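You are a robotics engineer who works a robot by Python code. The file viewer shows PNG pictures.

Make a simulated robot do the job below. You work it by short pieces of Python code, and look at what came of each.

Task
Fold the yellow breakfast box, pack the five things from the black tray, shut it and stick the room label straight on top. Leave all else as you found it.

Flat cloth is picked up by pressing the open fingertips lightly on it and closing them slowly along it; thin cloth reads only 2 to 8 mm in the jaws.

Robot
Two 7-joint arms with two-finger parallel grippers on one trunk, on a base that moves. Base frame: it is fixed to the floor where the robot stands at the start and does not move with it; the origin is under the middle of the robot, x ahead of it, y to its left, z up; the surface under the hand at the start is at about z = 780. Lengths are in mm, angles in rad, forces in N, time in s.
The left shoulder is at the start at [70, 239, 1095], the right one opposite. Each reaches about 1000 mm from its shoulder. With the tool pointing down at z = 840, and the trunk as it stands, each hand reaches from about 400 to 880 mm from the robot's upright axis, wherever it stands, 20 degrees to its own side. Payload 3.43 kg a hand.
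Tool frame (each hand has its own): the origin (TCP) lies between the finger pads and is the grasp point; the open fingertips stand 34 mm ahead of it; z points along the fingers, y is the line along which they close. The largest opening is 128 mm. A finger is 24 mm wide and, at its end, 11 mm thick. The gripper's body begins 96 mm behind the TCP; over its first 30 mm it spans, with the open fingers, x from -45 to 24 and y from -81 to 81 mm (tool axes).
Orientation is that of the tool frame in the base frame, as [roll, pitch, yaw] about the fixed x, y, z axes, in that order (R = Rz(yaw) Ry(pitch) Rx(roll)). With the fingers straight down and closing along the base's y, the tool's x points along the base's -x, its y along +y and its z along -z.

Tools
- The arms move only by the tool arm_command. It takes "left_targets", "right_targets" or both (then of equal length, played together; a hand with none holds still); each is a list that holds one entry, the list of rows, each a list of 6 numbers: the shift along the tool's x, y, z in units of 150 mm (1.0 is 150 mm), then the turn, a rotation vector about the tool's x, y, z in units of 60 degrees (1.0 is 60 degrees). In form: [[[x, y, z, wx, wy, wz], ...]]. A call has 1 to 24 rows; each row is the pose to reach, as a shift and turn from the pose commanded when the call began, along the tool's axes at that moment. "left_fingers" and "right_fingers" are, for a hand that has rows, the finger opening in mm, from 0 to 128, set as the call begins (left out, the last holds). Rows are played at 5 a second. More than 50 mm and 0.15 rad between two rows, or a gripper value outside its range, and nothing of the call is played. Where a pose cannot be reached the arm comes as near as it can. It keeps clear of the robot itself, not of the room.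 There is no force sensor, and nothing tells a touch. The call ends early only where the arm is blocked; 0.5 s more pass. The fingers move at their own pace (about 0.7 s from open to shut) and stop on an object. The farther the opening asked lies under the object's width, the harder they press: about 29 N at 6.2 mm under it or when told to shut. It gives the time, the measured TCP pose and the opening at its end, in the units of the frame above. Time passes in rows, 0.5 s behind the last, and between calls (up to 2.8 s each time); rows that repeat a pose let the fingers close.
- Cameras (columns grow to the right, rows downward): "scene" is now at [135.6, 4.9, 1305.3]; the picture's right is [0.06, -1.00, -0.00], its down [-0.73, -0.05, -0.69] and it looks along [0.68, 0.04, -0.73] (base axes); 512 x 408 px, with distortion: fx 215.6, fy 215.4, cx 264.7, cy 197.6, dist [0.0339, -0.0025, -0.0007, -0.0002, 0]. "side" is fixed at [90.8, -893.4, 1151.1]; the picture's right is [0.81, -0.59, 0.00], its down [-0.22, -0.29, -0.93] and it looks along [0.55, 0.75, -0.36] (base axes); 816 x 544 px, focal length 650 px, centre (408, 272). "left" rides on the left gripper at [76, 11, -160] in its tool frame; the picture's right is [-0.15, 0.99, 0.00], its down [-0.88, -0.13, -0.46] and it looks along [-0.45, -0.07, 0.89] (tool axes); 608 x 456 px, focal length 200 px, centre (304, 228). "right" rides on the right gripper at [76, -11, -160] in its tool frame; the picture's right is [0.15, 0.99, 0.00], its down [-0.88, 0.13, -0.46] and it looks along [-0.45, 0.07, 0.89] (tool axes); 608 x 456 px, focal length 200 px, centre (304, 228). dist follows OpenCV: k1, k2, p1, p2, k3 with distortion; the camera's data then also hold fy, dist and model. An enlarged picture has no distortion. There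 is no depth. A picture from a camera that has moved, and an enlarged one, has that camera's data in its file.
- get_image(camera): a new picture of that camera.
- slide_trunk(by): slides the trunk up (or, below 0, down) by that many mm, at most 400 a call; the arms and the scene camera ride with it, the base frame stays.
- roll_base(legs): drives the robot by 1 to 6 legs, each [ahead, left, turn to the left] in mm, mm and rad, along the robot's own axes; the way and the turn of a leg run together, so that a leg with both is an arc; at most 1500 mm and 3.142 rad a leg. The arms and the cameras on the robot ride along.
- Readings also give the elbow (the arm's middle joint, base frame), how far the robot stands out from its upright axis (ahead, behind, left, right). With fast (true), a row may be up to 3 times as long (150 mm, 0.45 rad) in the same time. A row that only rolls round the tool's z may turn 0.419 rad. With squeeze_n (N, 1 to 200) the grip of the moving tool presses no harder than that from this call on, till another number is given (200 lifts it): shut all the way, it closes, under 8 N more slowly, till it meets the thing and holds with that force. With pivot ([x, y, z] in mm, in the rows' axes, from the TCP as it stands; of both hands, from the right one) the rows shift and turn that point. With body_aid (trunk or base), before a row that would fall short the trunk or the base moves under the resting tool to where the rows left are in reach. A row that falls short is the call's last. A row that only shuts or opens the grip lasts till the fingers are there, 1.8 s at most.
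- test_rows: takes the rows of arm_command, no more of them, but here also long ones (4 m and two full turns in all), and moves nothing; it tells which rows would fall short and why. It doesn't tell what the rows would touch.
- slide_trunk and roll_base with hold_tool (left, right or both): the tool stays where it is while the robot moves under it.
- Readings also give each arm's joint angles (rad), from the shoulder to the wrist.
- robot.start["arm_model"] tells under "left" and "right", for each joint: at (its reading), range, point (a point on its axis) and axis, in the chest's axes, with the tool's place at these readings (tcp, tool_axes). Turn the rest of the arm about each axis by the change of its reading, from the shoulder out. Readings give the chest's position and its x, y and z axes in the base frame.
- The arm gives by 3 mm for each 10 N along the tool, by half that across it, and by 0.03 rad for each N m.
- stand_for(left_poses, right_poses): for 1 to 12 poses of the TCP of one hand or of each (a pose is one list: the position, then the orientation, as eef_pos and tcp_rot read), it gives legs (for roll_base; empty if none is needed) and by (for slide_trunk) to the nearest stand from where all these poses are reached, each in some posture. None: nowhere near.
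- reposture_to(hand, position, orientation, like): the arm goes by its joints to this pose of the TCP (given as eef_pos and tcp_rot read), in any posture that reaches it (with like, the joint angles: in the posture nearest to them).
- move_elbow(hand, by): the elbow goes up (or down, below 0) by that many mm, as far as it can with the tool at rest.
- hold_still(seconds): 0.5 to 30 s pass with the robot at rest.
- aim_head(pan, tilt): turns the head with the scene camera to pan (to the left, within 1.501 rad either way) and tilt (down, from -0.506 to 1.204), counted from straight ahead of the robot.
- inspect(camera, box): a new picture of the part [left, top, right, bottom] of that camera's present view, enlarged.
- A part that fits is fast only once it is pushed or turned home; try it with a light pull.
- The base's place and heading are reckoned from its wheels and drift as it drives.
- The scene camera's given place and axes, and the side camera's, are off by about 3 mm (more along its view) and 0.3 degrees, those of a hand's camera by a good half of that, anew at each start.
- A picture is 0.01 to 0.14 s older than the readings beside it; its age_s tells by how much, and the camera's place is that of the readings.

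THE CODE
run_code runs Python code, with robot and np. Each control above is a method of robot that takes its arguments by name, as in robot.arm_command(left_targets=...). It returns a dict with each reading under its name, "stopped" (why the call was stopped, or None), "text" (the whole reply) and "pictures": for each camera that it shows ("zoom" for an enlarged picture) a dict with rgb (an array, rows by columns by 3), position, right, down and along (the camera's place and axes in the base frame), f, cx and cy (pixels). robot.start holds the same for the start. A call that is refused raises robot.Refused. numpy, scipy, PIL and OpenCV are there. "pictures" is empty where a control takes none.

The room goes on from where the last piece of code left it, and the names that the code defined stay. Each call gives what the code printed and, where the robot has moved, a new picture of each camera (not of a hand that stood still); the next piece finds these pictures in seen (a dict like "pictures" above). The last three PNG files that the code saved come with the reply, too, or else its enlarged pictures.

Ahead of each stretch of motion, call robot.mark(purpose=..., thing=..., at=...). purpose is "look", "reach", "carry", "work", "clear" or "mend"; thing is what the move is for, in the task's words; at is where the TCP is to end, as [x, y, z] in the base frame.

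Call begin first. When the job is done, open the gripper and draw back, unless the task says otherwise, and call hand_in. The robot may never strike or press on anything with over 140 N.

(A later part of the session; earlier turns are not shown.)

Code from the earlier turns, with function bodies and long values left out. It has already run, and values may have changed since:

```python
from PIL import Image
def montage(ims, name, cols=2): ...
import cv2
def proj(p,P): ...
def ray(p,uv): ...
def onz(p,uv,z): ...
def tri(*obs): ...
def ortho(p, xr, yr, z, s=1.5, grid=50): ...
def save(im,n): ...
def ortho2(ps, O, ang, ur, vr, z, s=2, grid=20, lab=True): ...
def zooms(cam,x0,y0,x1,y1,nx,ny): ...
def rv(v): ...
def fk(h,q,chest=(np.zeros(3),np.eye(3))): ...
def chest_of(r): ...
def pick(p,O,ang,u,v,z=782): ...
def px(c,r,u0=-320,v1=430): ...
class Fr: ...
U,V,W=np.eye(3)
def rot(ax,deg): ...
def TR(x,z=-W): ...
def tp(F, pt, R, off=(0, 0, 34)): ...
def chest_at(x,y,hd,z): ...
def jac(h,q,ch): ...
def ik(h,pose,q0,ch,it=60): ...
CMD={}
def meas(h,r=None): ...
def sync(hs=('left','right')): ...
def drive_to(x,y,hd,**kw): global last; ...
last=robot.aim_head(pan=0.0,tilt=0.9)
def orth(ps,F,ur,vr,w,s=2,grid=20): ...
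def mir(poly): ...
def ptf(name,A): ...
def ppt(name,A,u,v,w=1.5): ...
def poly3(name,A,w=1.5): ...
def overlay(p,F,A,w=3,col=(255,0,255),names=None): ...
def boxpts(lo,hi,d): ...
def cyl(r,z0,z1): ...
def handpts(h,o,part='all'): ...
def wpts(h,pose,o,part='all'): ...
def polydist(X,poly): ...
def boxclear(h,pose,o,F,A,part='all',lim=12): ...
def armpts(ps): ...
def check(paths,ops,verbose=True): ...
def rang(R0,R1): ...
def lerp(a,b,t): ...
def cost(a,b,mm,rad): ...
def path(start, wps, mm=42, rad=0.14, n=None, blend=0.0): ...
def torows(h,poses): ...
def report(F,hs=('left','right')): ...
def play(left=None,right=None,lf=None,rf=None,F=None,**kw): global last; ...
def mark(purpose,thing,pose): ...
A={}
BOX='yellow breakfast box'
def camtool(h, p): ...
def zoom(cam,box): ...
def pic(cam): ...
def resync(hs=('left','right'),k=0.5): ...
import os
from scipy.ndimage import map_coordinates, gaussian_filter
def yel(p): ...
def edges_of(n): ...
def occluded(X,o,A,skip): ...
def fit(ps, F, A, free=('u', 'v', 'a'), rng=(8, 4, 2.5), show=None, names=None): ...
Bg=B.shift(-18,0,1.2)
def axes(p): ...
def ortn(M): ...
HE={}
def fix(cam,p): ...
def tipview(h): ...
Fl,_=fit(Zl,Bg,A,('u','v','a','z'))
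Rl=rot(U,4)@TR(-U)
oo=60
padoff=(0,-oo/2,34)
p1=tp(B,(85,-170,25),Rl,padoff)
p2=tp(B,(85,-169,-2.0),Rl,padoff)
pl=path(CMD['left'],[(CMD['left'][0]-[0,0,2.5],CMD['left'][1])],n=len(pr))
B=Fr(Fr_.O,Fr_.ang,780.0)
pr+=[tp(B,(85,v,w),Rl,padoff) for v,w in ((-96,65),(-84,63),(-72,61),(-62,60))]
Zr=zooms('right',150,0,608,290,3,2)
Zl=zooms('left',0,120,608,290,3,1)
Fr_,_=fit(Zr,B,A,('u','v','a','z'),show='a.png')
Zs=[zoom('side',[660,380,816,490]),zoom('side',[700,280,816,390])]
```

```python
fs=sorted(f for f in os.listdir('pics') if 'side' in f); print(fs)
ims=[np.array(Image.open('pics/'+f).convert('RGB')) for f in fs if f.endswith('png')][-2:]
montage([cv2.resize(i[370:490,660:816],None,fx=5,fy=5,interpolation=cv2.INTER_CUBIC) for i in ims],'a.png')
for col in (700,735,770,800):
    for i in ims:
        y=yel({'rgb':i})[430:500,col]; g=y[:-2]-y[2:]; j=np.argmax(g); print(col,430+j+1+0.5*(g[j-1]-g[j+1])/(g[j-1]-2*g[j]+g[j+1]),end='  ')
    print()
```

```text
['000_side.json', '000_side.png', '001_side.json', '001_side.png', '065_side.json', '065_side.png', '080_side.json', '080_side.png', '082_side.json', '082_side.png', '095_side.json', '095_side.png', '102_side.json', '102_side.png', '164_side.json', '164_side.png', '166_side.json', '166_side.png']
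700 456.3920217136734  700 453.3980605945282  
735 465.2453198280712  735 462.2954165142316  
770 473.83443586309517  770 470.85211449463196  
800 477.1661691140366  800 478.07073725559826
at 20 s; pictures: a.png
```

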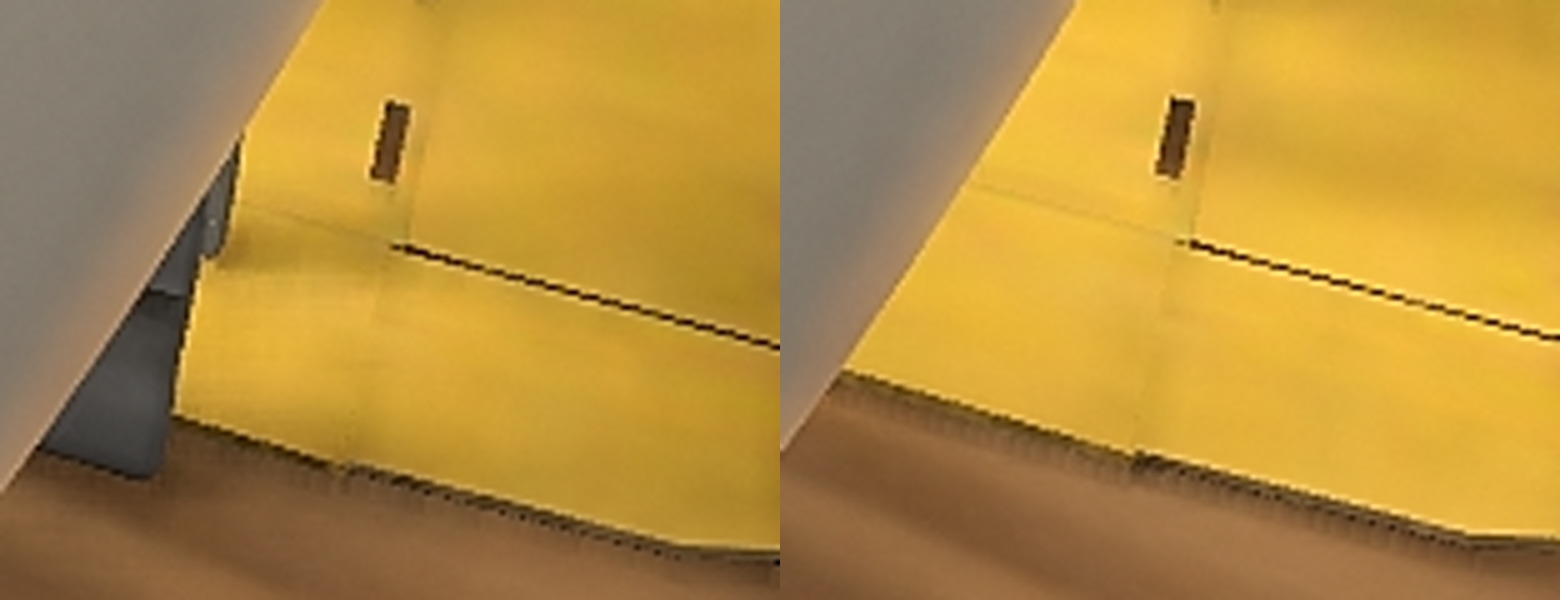

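```python
B=B.shift(0,1.6,0); A={'F':2}
resync(('right',),0.3)
Rl=rot(U,2.5)@TR(-U); oo=110; padoff=(0,-oo/2,34)
p0=tp(B,(84,-150,45),Rl,padoff); p1=tp(B,(84,-167,18),Rl,padoff); p2=tp(B,(84,-167,-1.0),Rl,padoff)
pr=path(CMD['right'],[p0,p1,(p2,10)],mm=25,blend=0.7)
check({'right':pr},{'right':oo})
mark('mend',BOX,p2)
play(None,pr,None,oo)
z0=zoom('right',[200,160,300,250])['rgb']
mark('work',BOX,p2)
play(None,[p2,p2],None,0,squeeze_n=5)
montage([z0,zoom('right',[200,160,300,250])['rgb']],'a.png')
```

```text
check 6 rows {'hh': 27.0, 'arm': 67.1, 'sign': 72.0, 'ik': 0.0} {'left': array([ 0.96,  0.39, -1.23,  1.46,  1.37, -1.09, -0.67]), 'right': array([ 1.2 ,  0.51, -1.64,  1.98, -2.02,  1.47, -0.1 ])}
t 21.2 ["right joints allow a turn about the tool's z of: [3.491, -3.142]"]
right tip [  83.3 -111.7    2. ] meas-cmd [-0.8  0.5  0.6] rot [-0.1 -0.1 -0.1] open 110.1 q [1.196, 0.508, -1.635, 1.995, -2.019, 1.482, -0.089] elbow [ 415. -189.  318.]
t 26.5 ["right joints allow a turn about the tool's z of: [3.491, -3.142]"]
right tip [  83.6 -115.2    1.9] meas-cmd [-0.5 -2.7  0.5] rot [-0.7 -0.2  0.2] open 91.5 q [1.194, 0.504, -1.637, 1.991, -2.009, 1.482, -0.098] elbow [ 412. -189.  314.]
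at 27 s; pictures: scene, right, side, a.png
```

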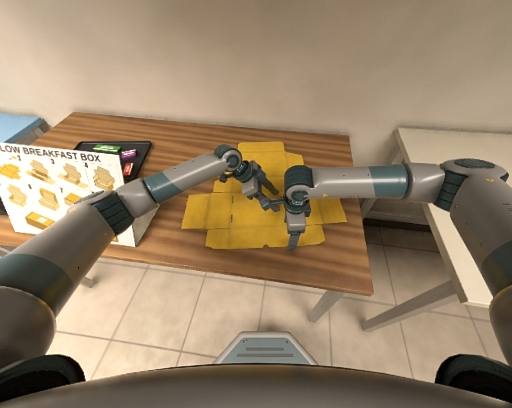

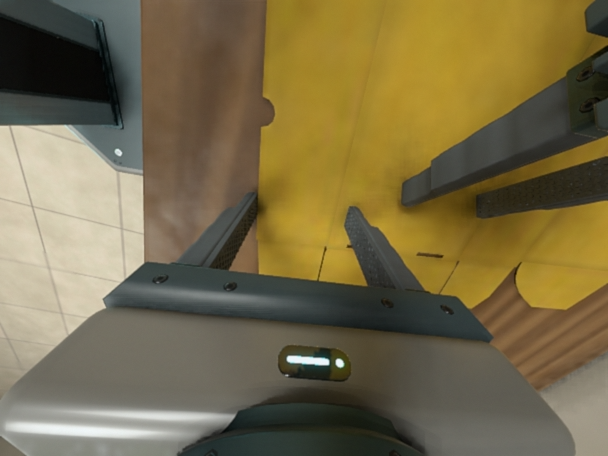

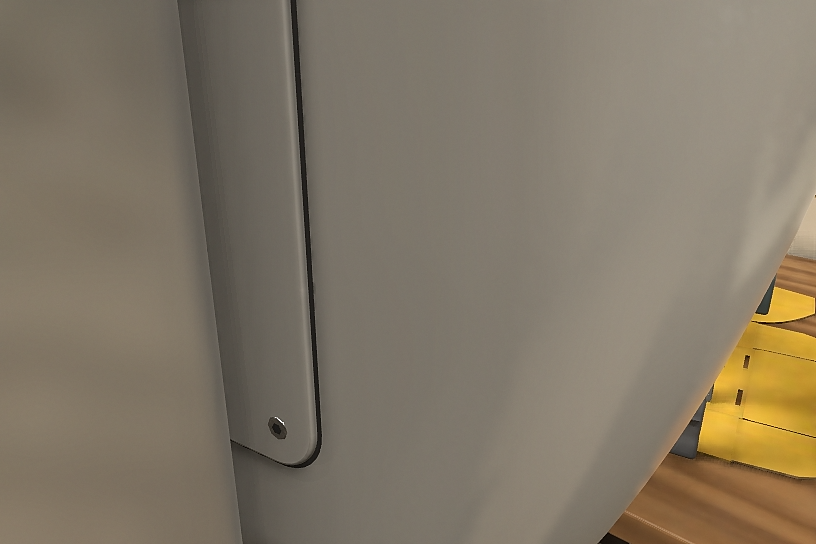

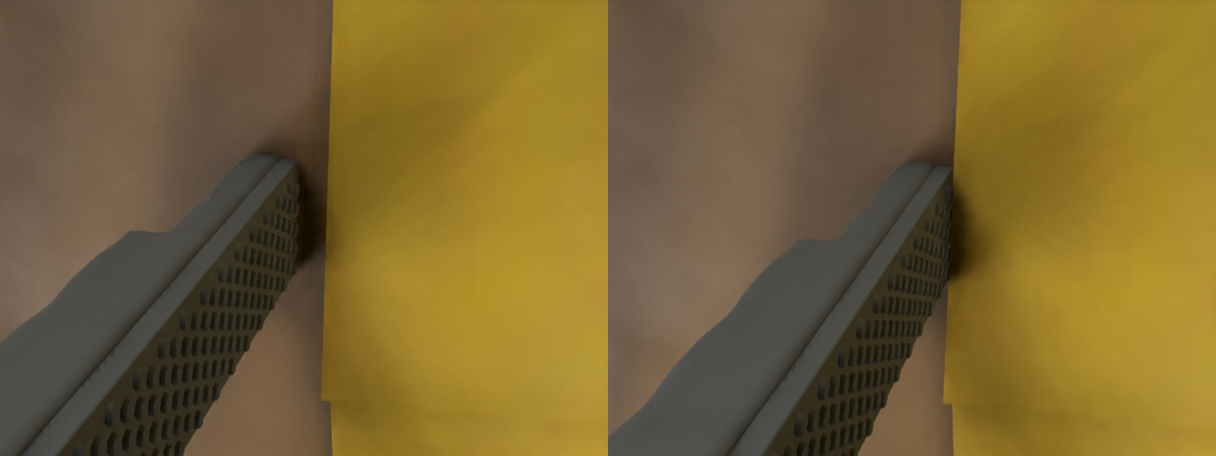

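```python
pr=[tp(B,(84,-167+dv,w),Rl,padoff) for dv,w in ((0,3),(0.3,9),(1,16),(2,23),(3.5,30))]
mark('work',BOX,pr[-1])
play(None,pr)
save(zoom('right',[200,160,330,260])['rgb'],'a.png')
save(zoom('left',[0,100,330,330])['rgb'],'b.png')
```

```text
t 28.9 ["right joints allow a turn about the tool's z of: [3.316, -2.967]"]
right tip [  82.7 -107.2   33. ] meas-cmd [-1.3  1.4  0.6] rot [-0.1  0.  -0.1] open 67.2 q [1.237, 0.51, -1.604, 2.019, -1.963, 1.52, -0.084] elbow [ 414. -184.  332.]
at 29 s; pictures: scene, right, side, a.png, b.png
```

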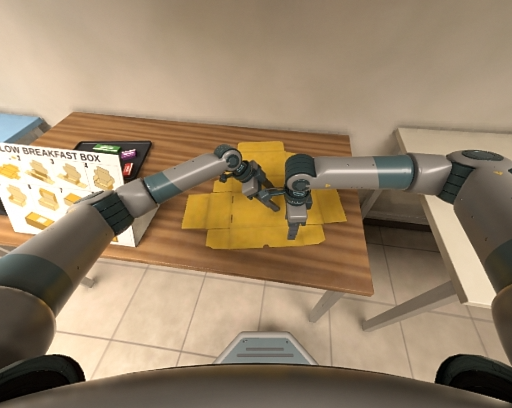

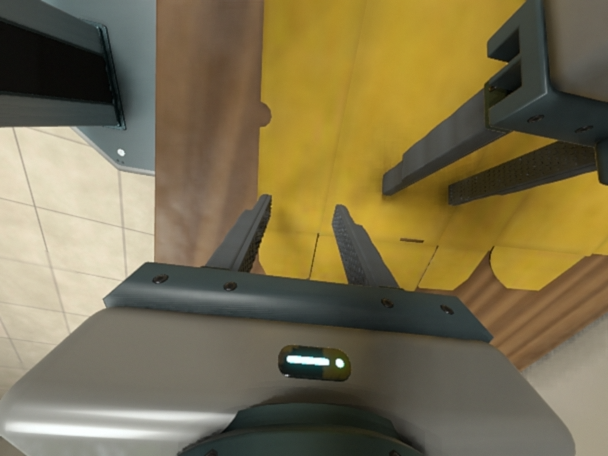

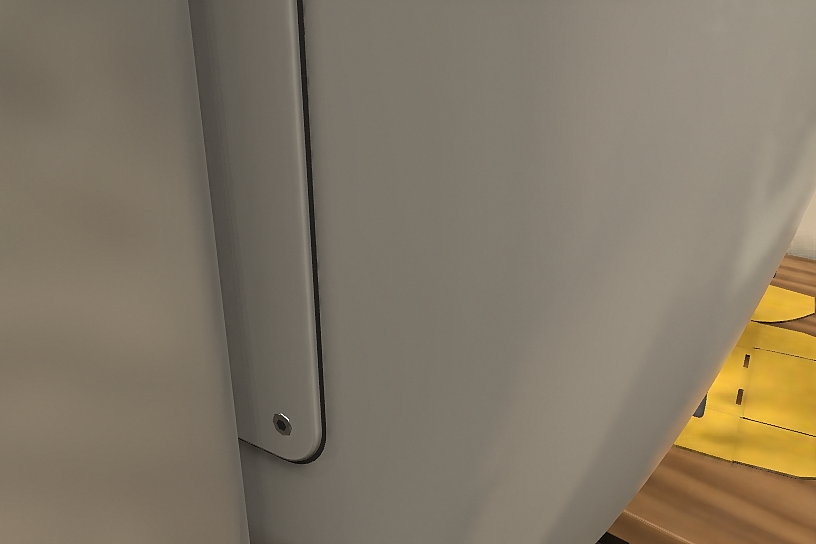

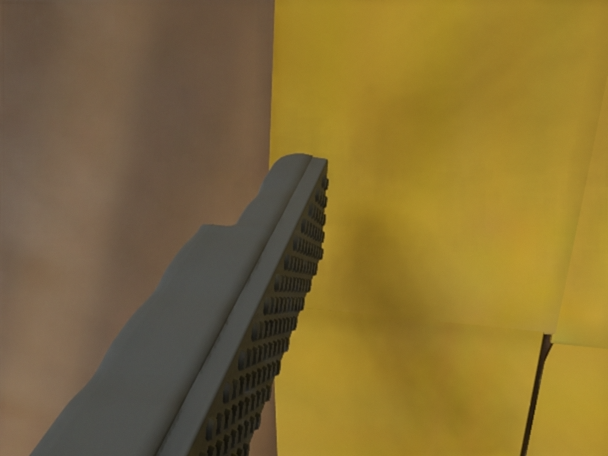

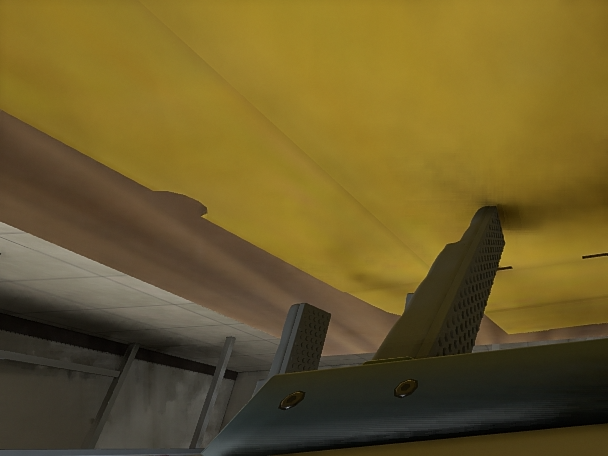

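```python
fs=sorted(f for f in os.listdir('pics') if 'side' in f and f.endswith('png')); print(fs)
ims=[np.array(Image.open('pics/'+f).convert('RGB')) for f in fs][-4:]
montage([cv2.resize(i[370:490,660:816],None,fx=4,fy=4,interpolation=cv2.INTER_CUBIC) for i in ims],'a.png')
for col in (735,770):
    for i in ims:
        y=yel({'rgb':i})[430:500,col]; g=y[:-2]-y[2:]; j=np.argmax(g); print(col,round(430+j+1+0.5*(g[j-1]-g[j+1])/(g[j-1]-2*g[j]+g[j+1]),2),end='  ')
        y=gaussian_filter(i.sum(2).astype(float),0.7)[405:445,col+30]; j=np.argmin(y); print('gap',round(405+j+0.5*(y[j-1]-y[j+1])/(y[j-1]-2*y[j]+y[j+1]),2),end=' | ')
    print()
save(zoom('side',[680,400,816,490])['rgb'],'b.png')
save(pic('right')['rgb'],'c.png')
```

```text
['000_side.png', '001_side.png', '065_side.png', '080_side.png', '082_side.png', '095_side.png', '102_side.png', '164_side.png', '166_side.png', '193_side.png', '199_side.png']
735 465.25  gap 425.81 | 735 462.3  gap 424.14 | 735 462.19  gap 424.07 | 735 462.42  gap 423.05 | 
770 473.83  gap 434.93 | 770 470.85  gap 433.5 | 770 470.75  gap 433.14 | 770 470.89  gap 432.11 |
at 32 s; pictures: a.png, b.png, c.png
```

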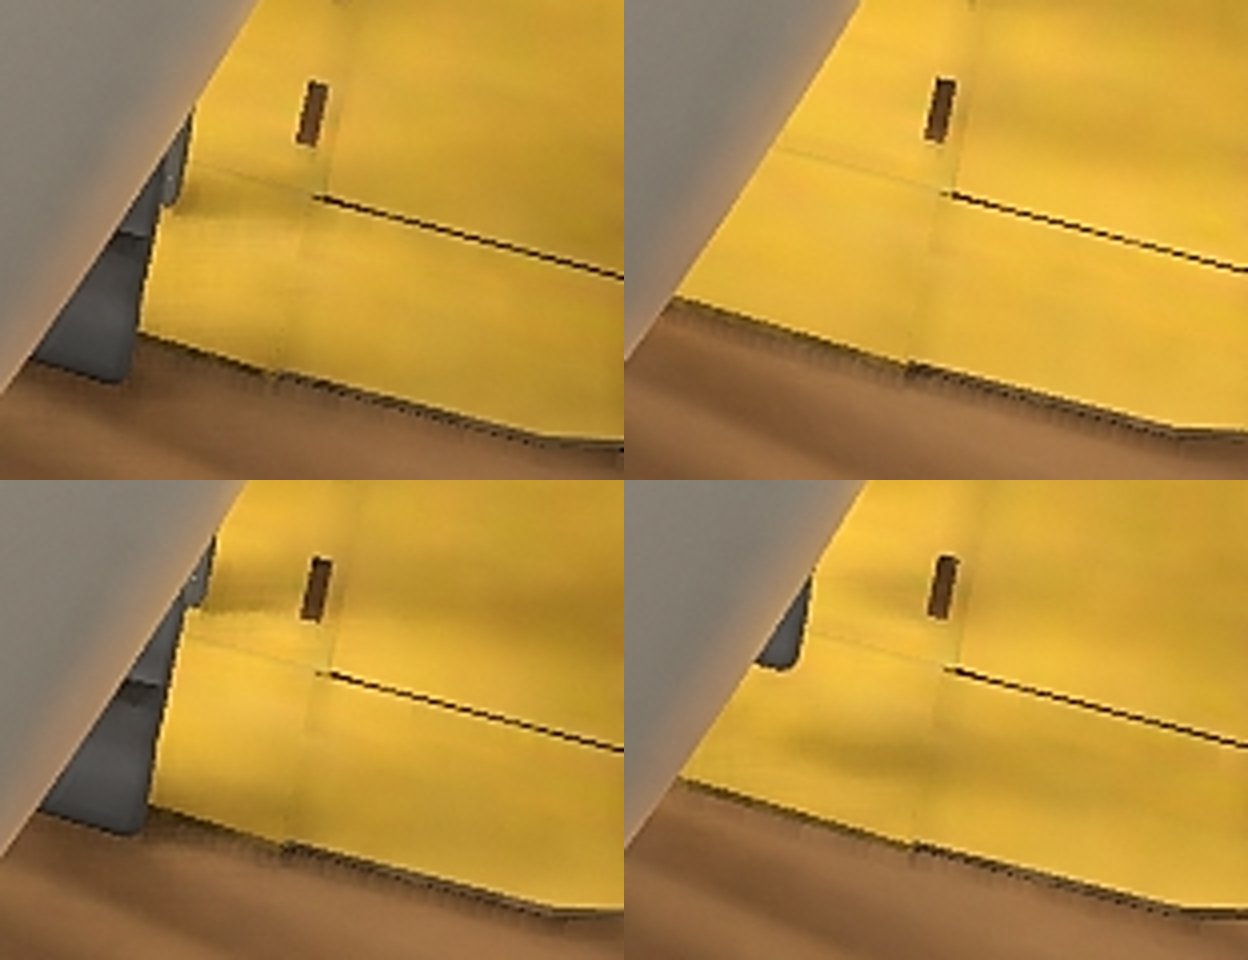

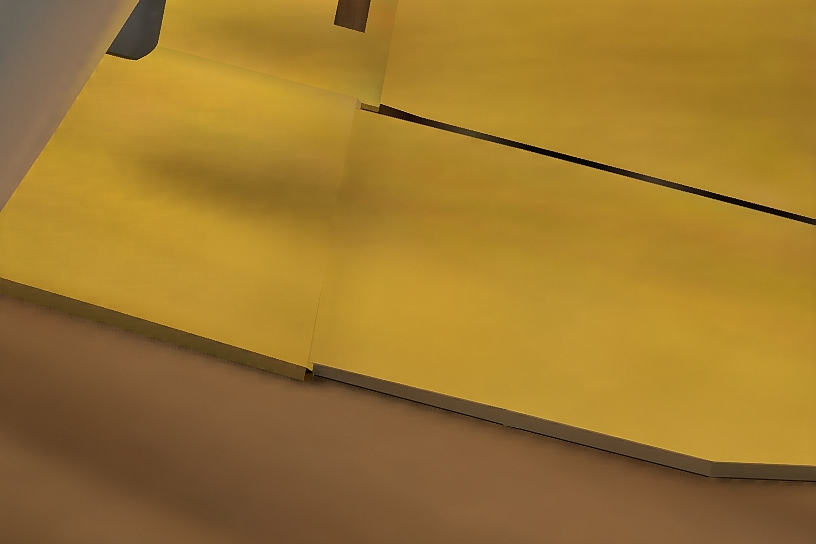

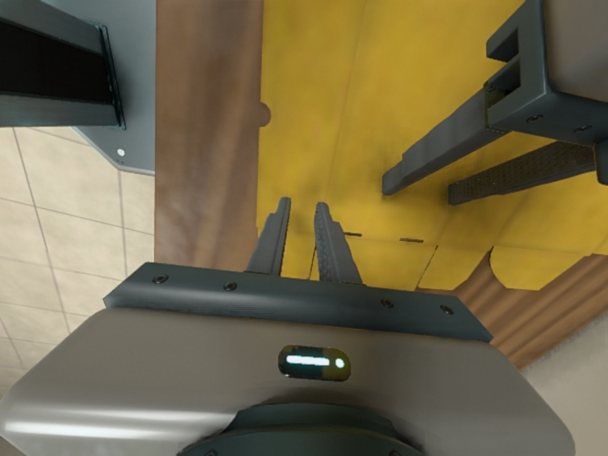

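```python
B=B.shift(0,1.5,0); A={}
p0=tp(B,(84,-167,16),Rl,padoff); p2=tp(B,(84,-167,-4.5),Rl,padoff)
pr=path(CMD['right'],[p0,(p2,7)],mm=9)
mark('mend',BOX,p2)
play(None,pr,None,110,squeeze_n=200)
Zr=zooms('right',200,0,608,290,3,2); Fr_,_=fit(Zr,B,A,('u','v','a','z'))
c=proj(pic('left'),B.p(84,-165,5))
montage([zoom('right',[200,160,300,250])['rgb'],zoom('left',[c[0]-40,c[1]-30,c[0]+40,c[1]+30])['rgb'],zoom('side',[660,420,730,470])['rgb']],'a.png')
im=pic('side')['rgb']
montage([cv2.resize(i[410:470,660:730],None,fx=8,fy=8,interpolation=cv2.INTER_CUBIC) for i in (ims[0],ims[2],im)],'b.png',3)
```

```text
t 33.2 ["right joints allow a turn about the tool's z of: [3.491, -3.142]"]
right tip [  83.5 -109.6    2.2] meas-cmd [-0.5  3.   4.3] rot [-0.9  0.  -0.1] open 110.0 q [1.19, 0.504, -1.627, 1.977, -2.007, 1.484, -0.108] elbow [ 413. -195.  314.]
fit {'u': np.float64(1.69), 'v': np.float64(2.19), 'a': np.float64(0.4), 'z': np.float64(-1.17)} n 31 med 0.19 {}
at 33 s; pictures: scene, right, side, a.png, b.png
```

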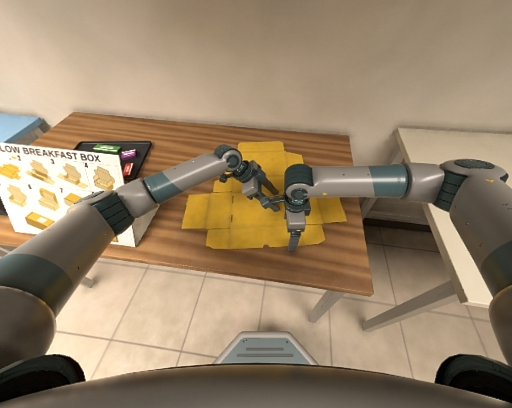

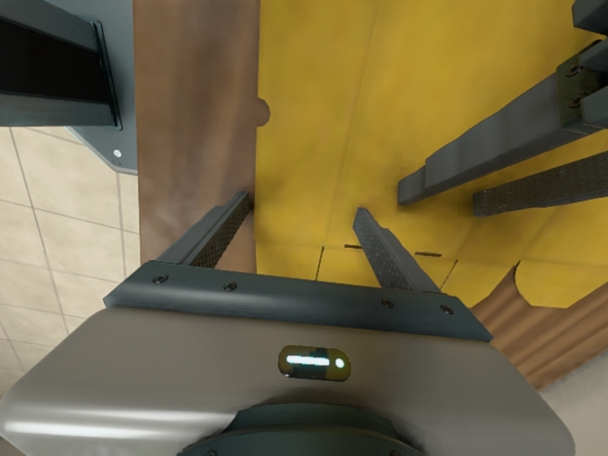

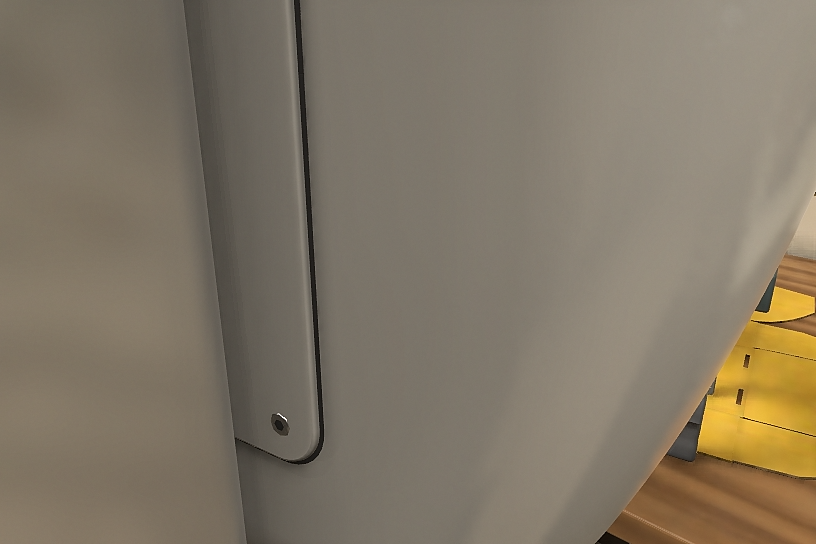

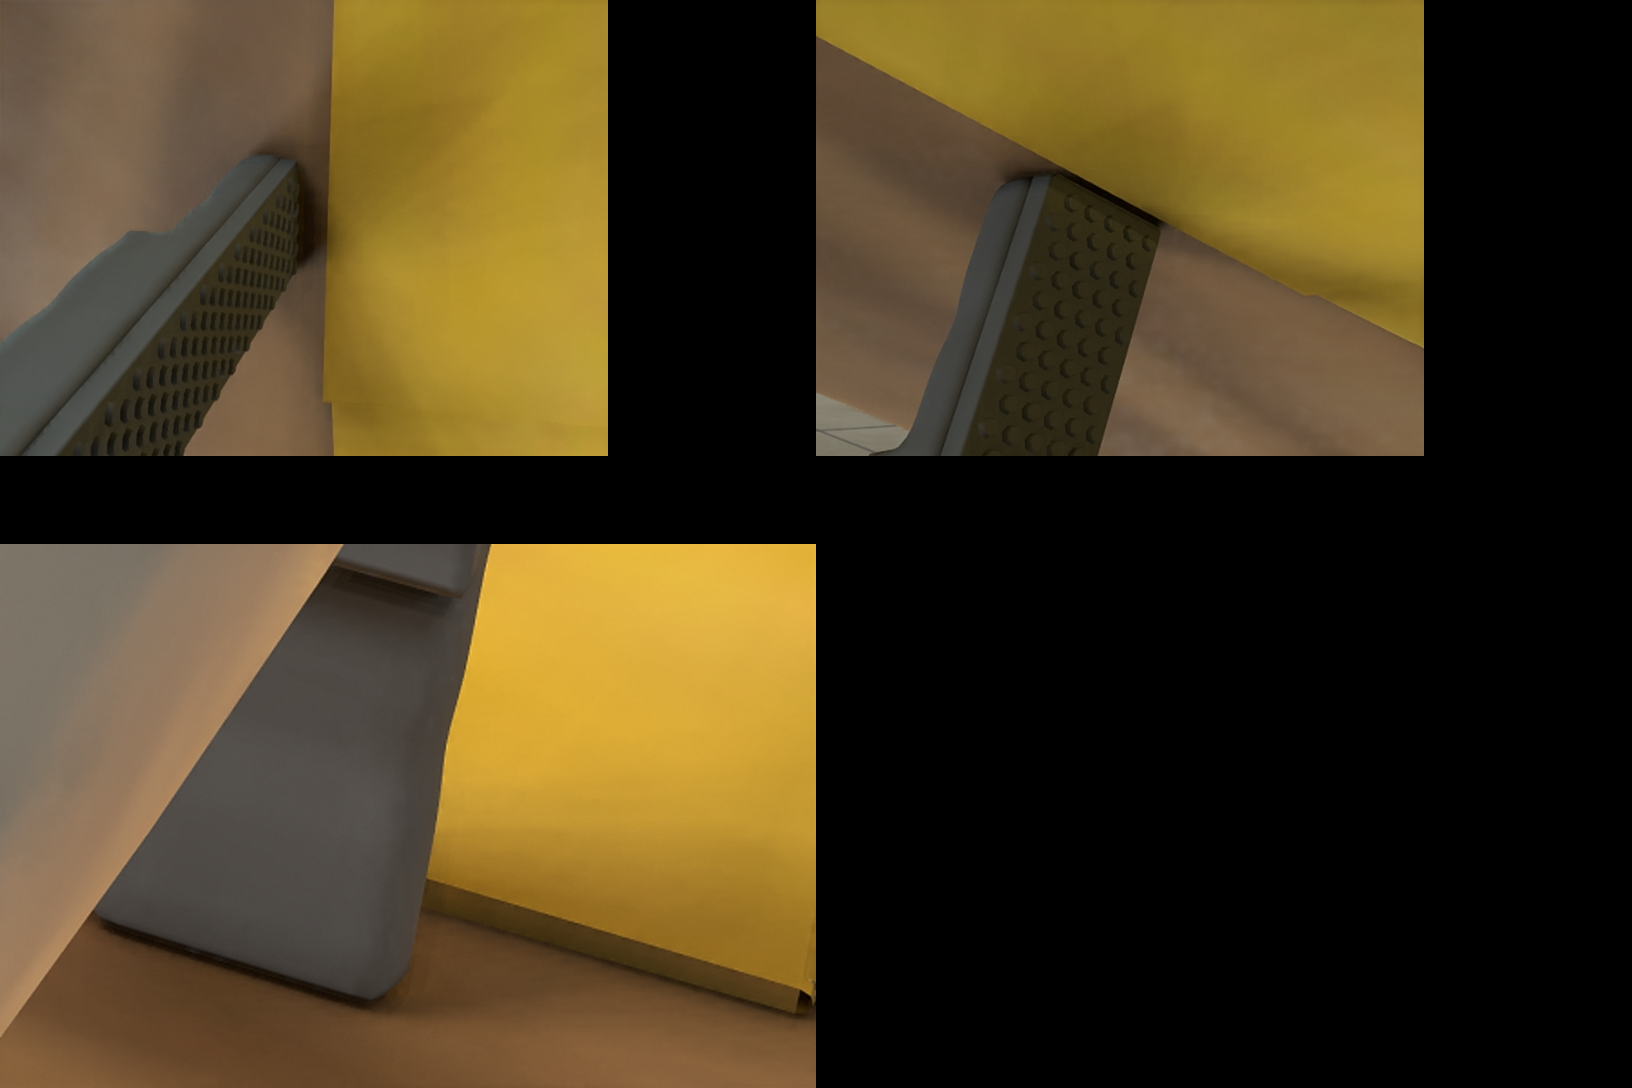

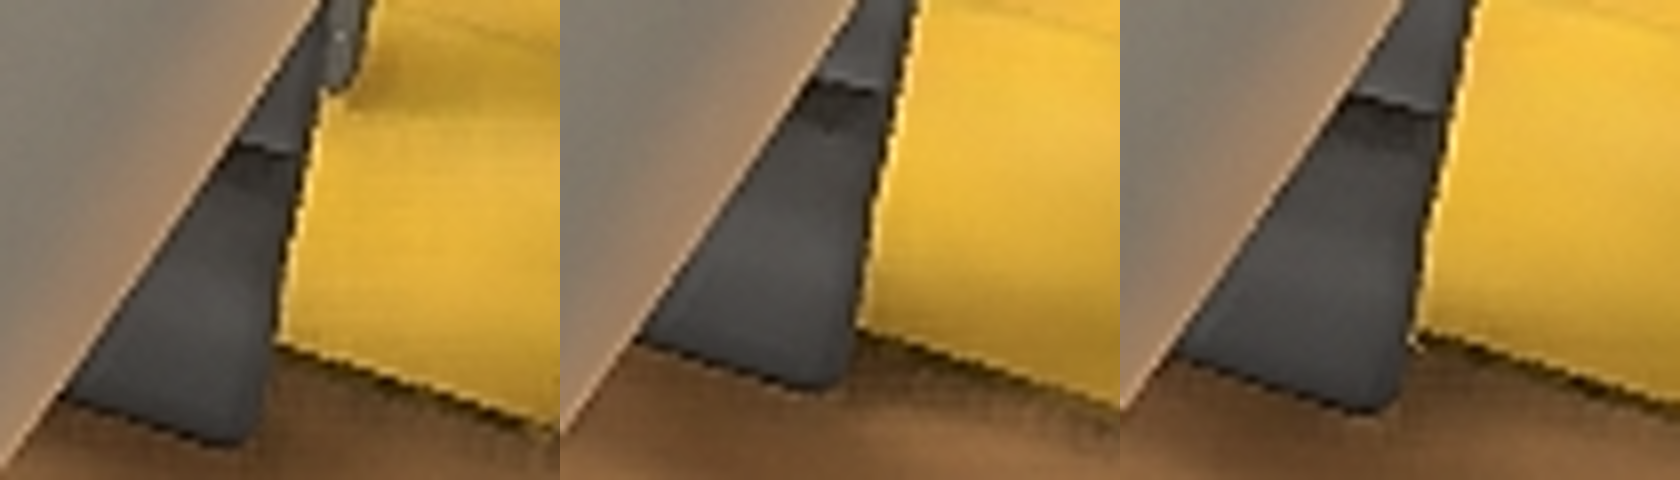

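```python
B=Fr(Fr_.O,Fr_.ang,780.3)
print(B.inv(meas('right')[0]+meas('right')[1]@padoff),B.inv(CMD['right'][0]+CMD['right'][1]@padoff))
pr=[tp(B,(82,v,w),Rl,padoff) for v,w in ((-163,-3),(-158,-2.8),(-156.5,-2.6),(-156.5,-1),(-156.5,1),(-156.5,3),(-156.5,5))]
mark('work',BOX,pr[-1])
play(None,pr)
def looks(cl=(84,-160,5)):
    c=proj(pic('left'),B.p(*cl))
    montage([zoom('right',[200,160,300,250])['rgb'],zoom('left',[c[0]-40,c[1]-30,c[0]+40,c[1]+30])['rgb'],zoom('side',[660,410,750,470])['rgb']],'a.png')
looks()
```

```text
[  80.59 -167.33    0.34] [  81.14 -169.76   -4.8 ]
t 34.9 ["right joints allow a turn about the tool's z of: [3.491, -2.967]"]
right tip [  82.1 -104.4    6. ] meas-cmd [-0.  -2.5 -1.4] rot [-0.5 -0.2  0.3] open 110.9 q [1.21, 0.501, -1.634, 1.955, -1.991, 1.473, -0.136] elbow [ 407. -191.  323.]
at 35 s; pictures: scene, right, side, a.png
```

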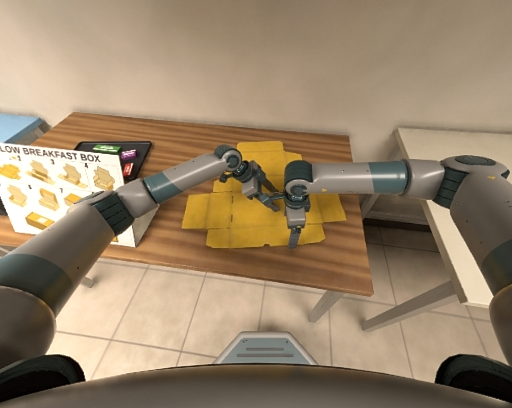

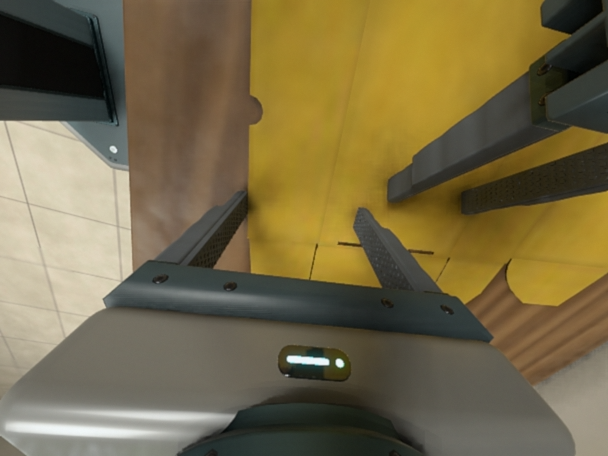

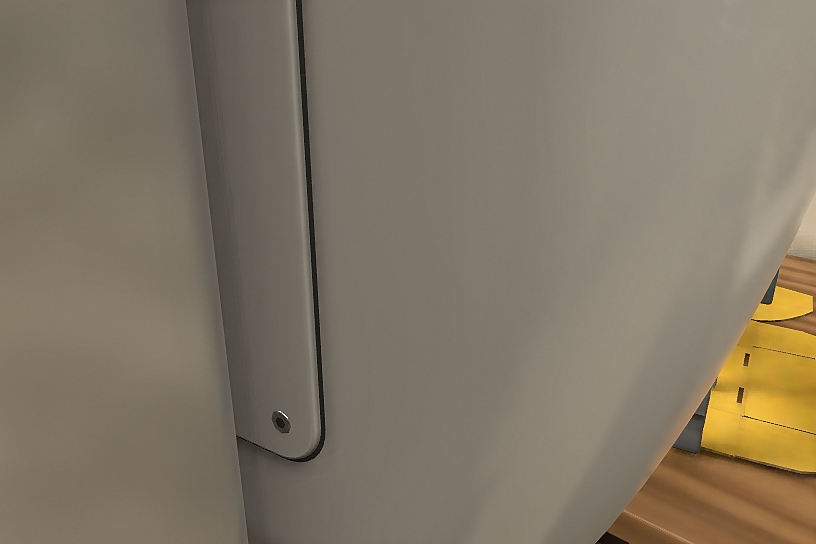

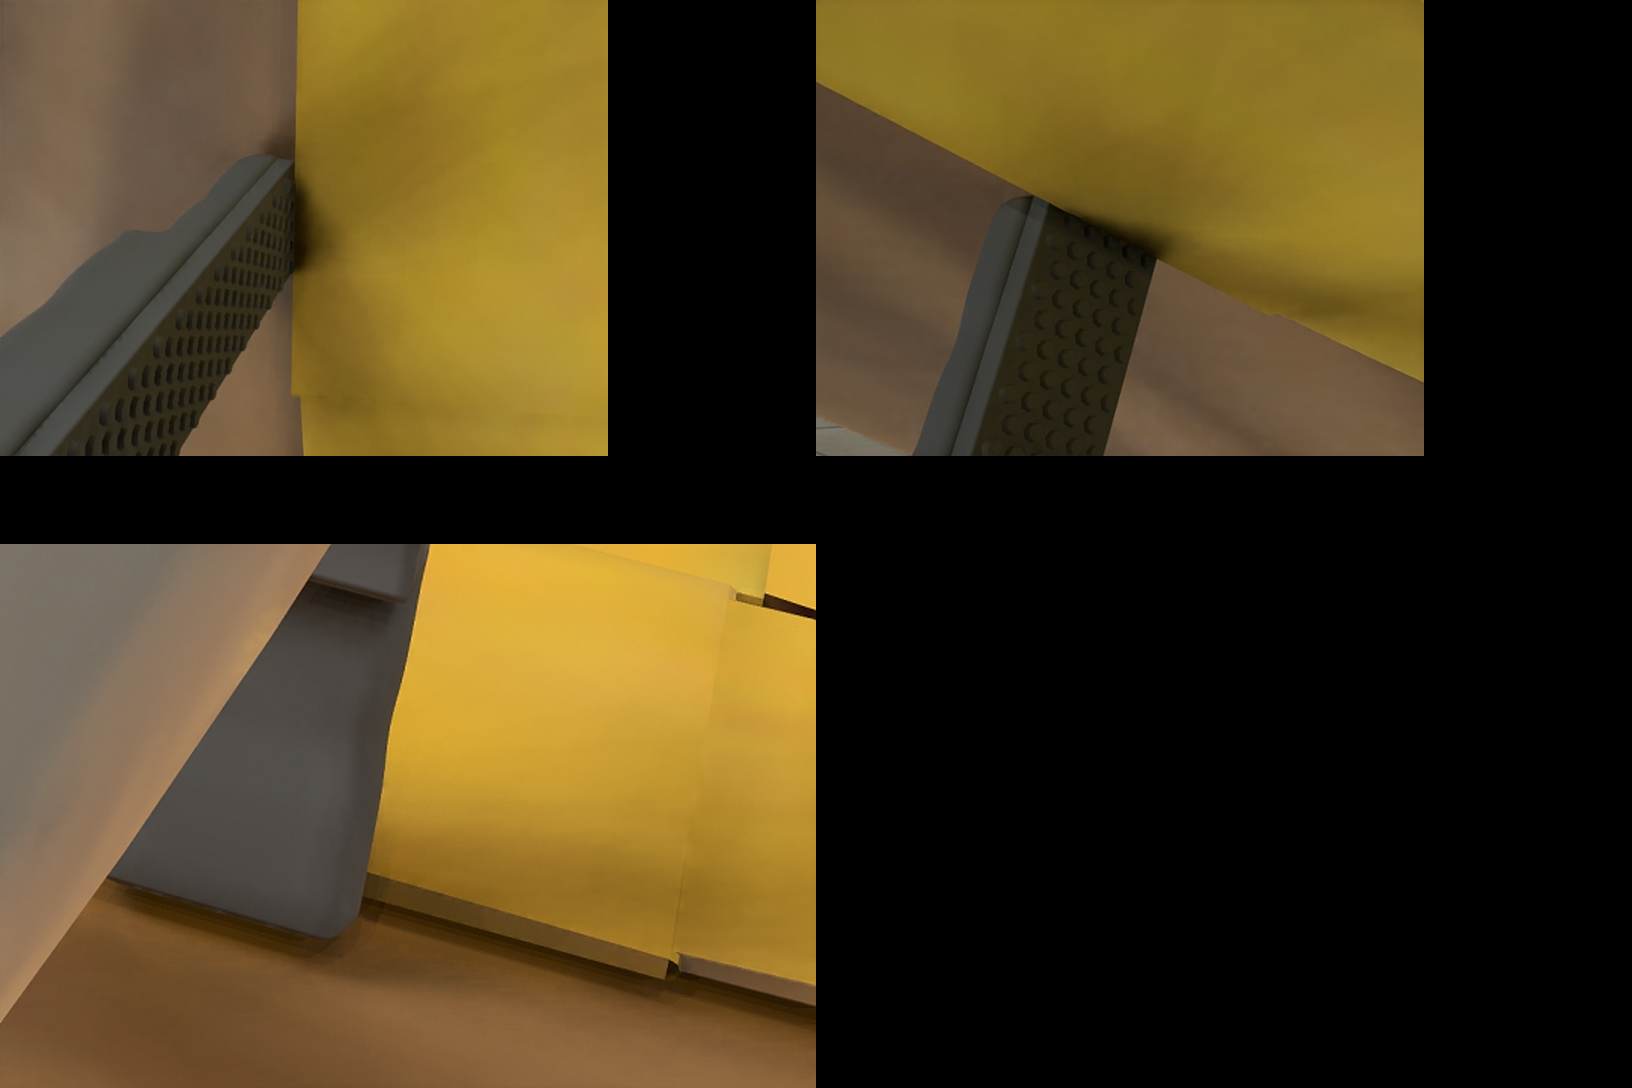

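```python
def arcp(th,R_,u=82,hv=-80.3): 
    t=np.radians(th); return tp(B,(u,hv-R_*np.cos(t),R_*np.sin(t)+0.5),Rl,padoff)
pr=[arcp(th,R_) for th,R_ in ((6,76.2),(10,76),(14,75.8),(18,75.7),(22,75.6),(26,75.5),(30,75.4))]
mark('work',BOX,pr[-1])
play(None,pr)
looks((84,-150,35))
```

```text
t 36.8 ["right joints allow a turn about the tool's z of: [3.316, -2.967]"]
right tip [ 81.7 -90.3  39.7] meas-cmd [-0.4  0.4 -0.9] rot [-0.1 -0.1  0. ] open 110.3 q [1.262, 0.501, -1.6, 1.962, -1.936, 1.506, -0.143] elbow [ 408. -186.  343.]
at 37 s; pictures: scene, right, side, a.png
```

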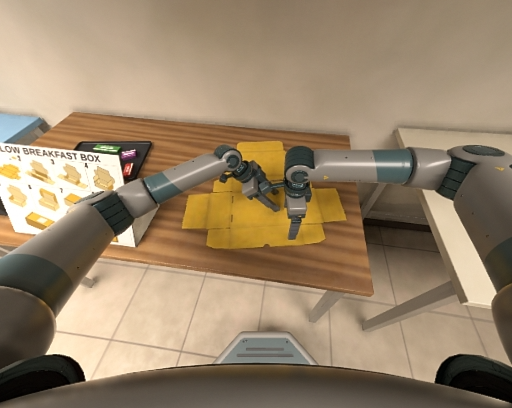

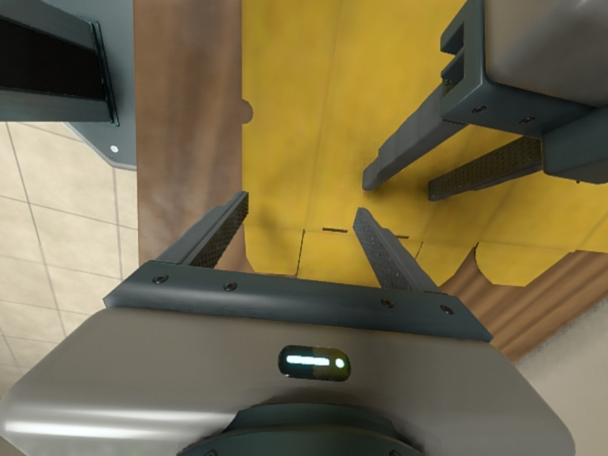

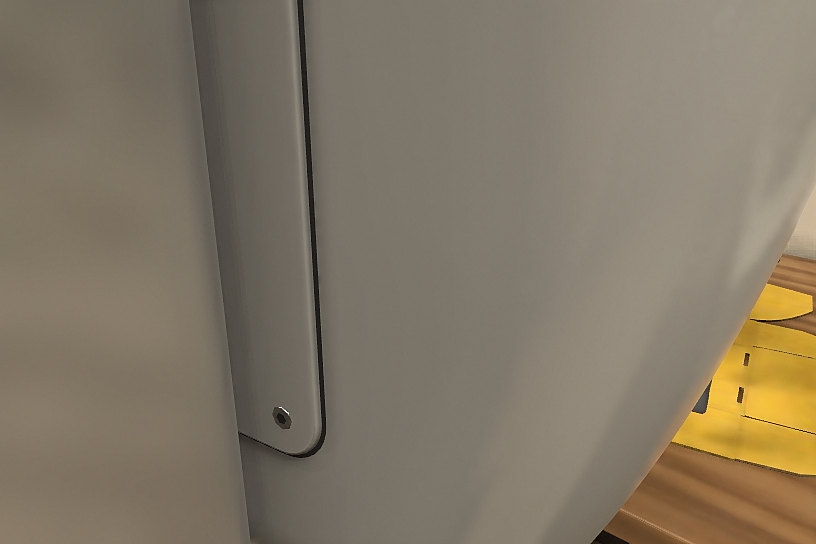

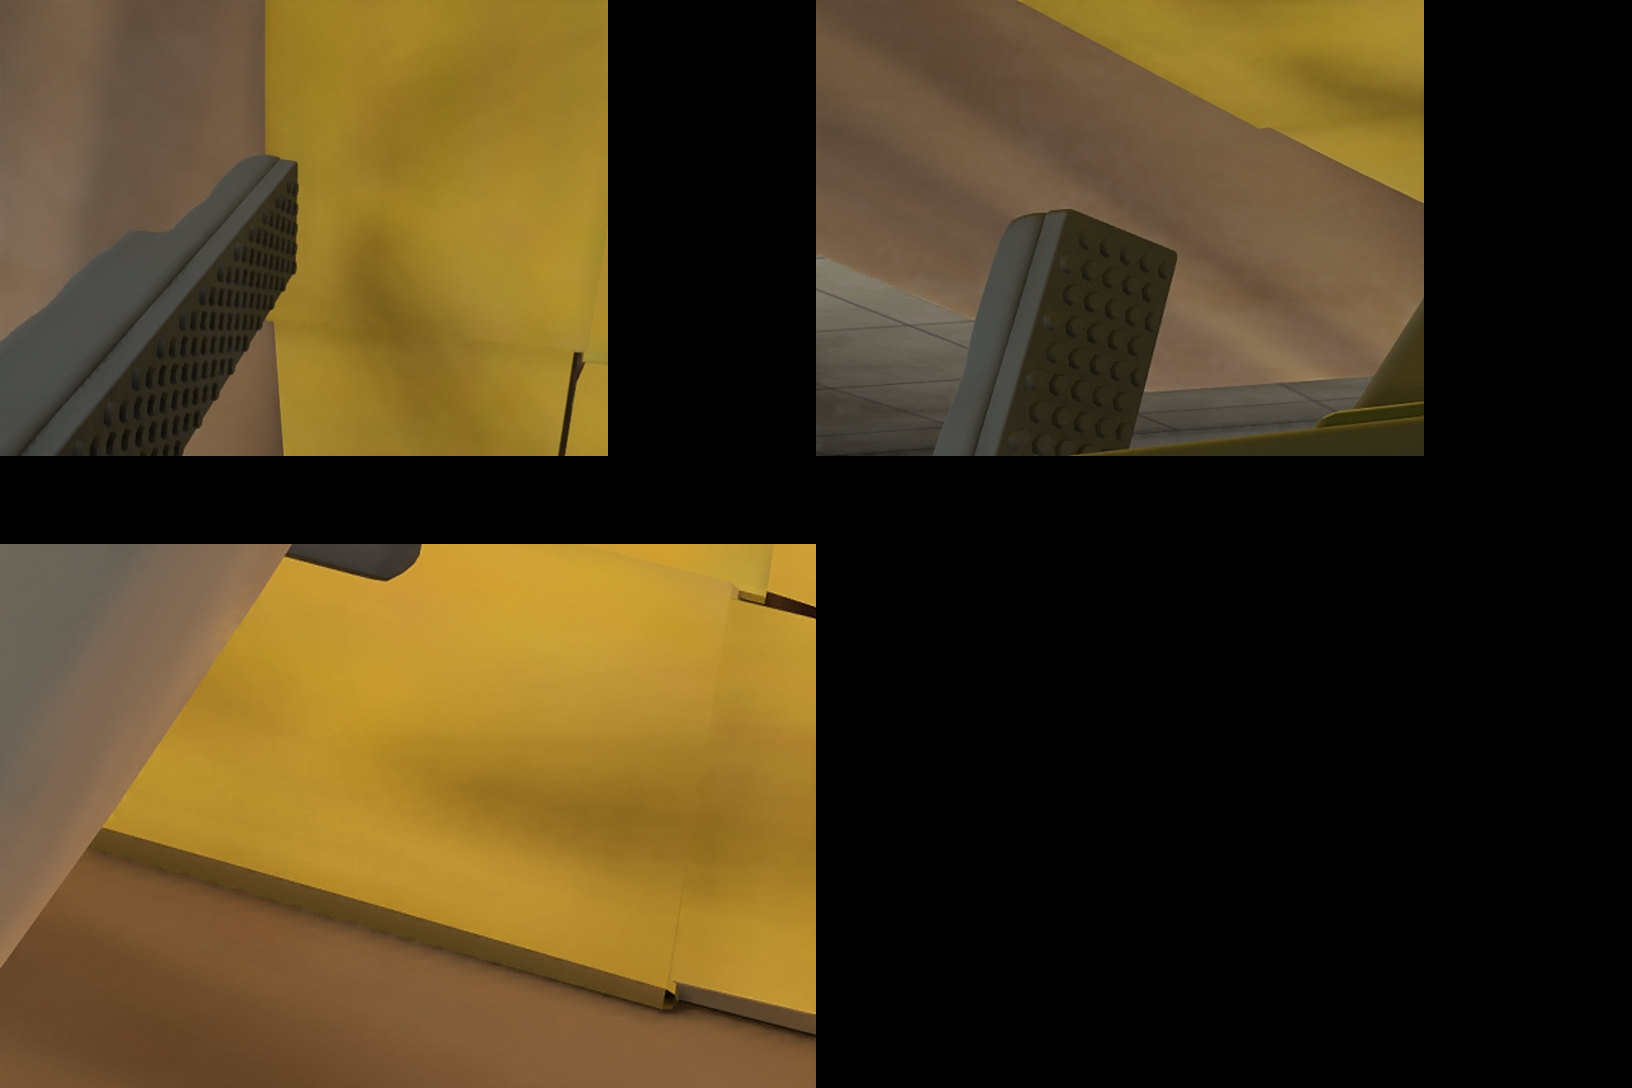

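```python
Zr=zooms('right',200,0,608,290,3,2); Fr_,_=fit(Zr,B,A,('u','v','a','z'))
B=Fr(Fr_.O,Fr_.ang,780.3)
T0=Fr((0,0),np.radians(12.6),780.3)
Zc=zooms('scene',60,105,400,310,3,2)
save(orth(Zc,T0,(200,1100),(250,1200),0,1.2,50),'a.png')
print(T0.inv(B.O),np.degrees(B.ang),T0.inv(list(last['robot x, y, heading'][:2])+[0]))
ch=chest_of(last)
for al in (30,40,50):
  for u in (85,):
    R_=rot(U,al)@TR(-U); q,e,ps=ik('right',tp(B,(u,-147,-15),R_,(0,-30,34)),last['right_joint angles'],ch); print(al,q,round(e,1),B.inv(ps[3]).round(),B.inv(ps[5]).round())
```

```text
fit {'u': np.float64(-0.25), 'v': np.float64(0.98), 'a': np.float64(0.64), 'z': np.float64(-0.64)} n 86 med 0.32 {}
[637.31 580.33   0.  ] 23.82302676571957 [ 715.79  -18.08 -780.3 ]
30 [ 1.1   0.54 -1.82  2.26 -2.7   1.58  0.2 ] 0.1 [ 418. -224.  284.] [  85. -256.  234.]
40 [ 1.5   0.23 -2.45  2.31 -2.83  1.52  0.86] 0.0 [ 310. -138.  407.] [  85. -298.  211.]
50 [ 1.48  0.07 -2.57  2.31 -2.86  1.73  1.07] 20.8 [ 243. -128.  398.] [  70. -331.  189.]
at 37 s; pictures: a.png
```

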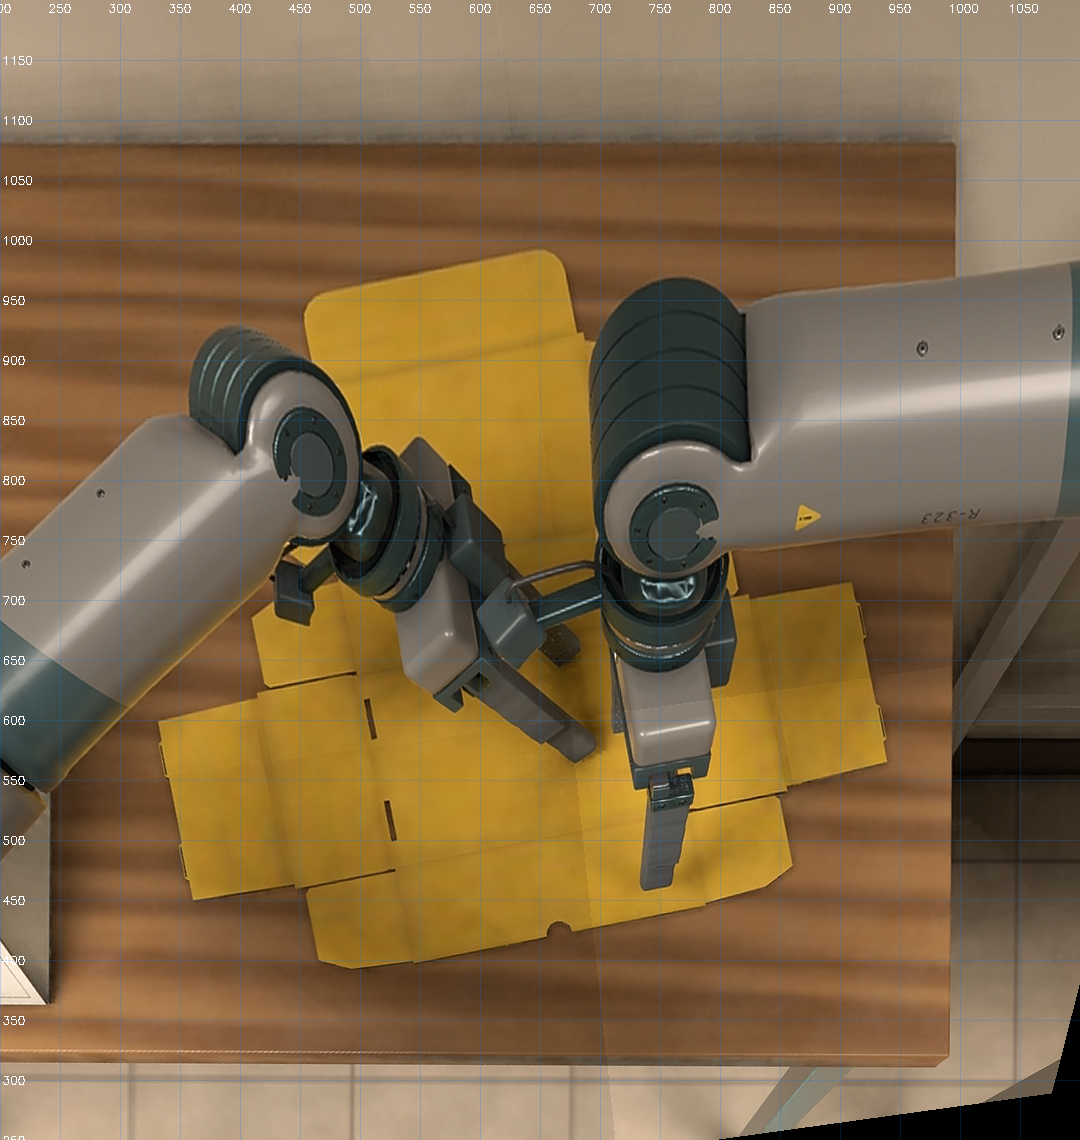

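```python
TA=np.radians(12.45)
B2=Fr(T0.p(820,450,0),TA,780.3)
def carry(pose,F1,F2): return (F2.p(F1.inv(pose[0])),F2.R@F1.R.T@pose[1])
hold=carry(CMD['left'],B,B2)
pl=path(CMD['left'],[hold],mm=14)
resync(('right',),0.3)
Rr=rot(U,20)@TR(-V)
e1=tp(B,(190,-130,75),rot(W,35)@rot(U,6)@TR(-U))
e2=tp(B2,(150,-40,80),Rr)
pr=path(CMD['right'],[e1,e2],n=len(pl),blend=2)
check({'left':pl,'right':pr},{'right':0})
print(robot.test_rows(left_targets=torows('left',pl),right_targets=torows('right',pr))['text'])
for c in [(462,305),(397,128)]: print(T0.inv(onz(pic('scene'),c,780)))
```

```text
check 17 rows {'hh': 55.4, 'arm': 94.6, 'sign': 76.8, 'ik': 55.9} {'left': array([ 0.91,  0.14, -1.38,  1.66,  1.14, -1.12, -0.38]), 'right': array([ 0.22,  0.91, -0.47,  2.51, -2.41,  1.89, -2.  ])}
right hand would fall short: row 15, 16, 17 (row 15: joint 4 at its end (1 is at the shoulder); short by 18.0 mm and 0.087 rad; the last pose is in reach with the trunk moved by 100.0 mm; with body_aid the robot looks for a place from which the rows are in reach)
[1222.12  327.85   -0.3 ]
[1245.76 1176.45   -0.3 ]
at 37 s; pictures: scene, side
```

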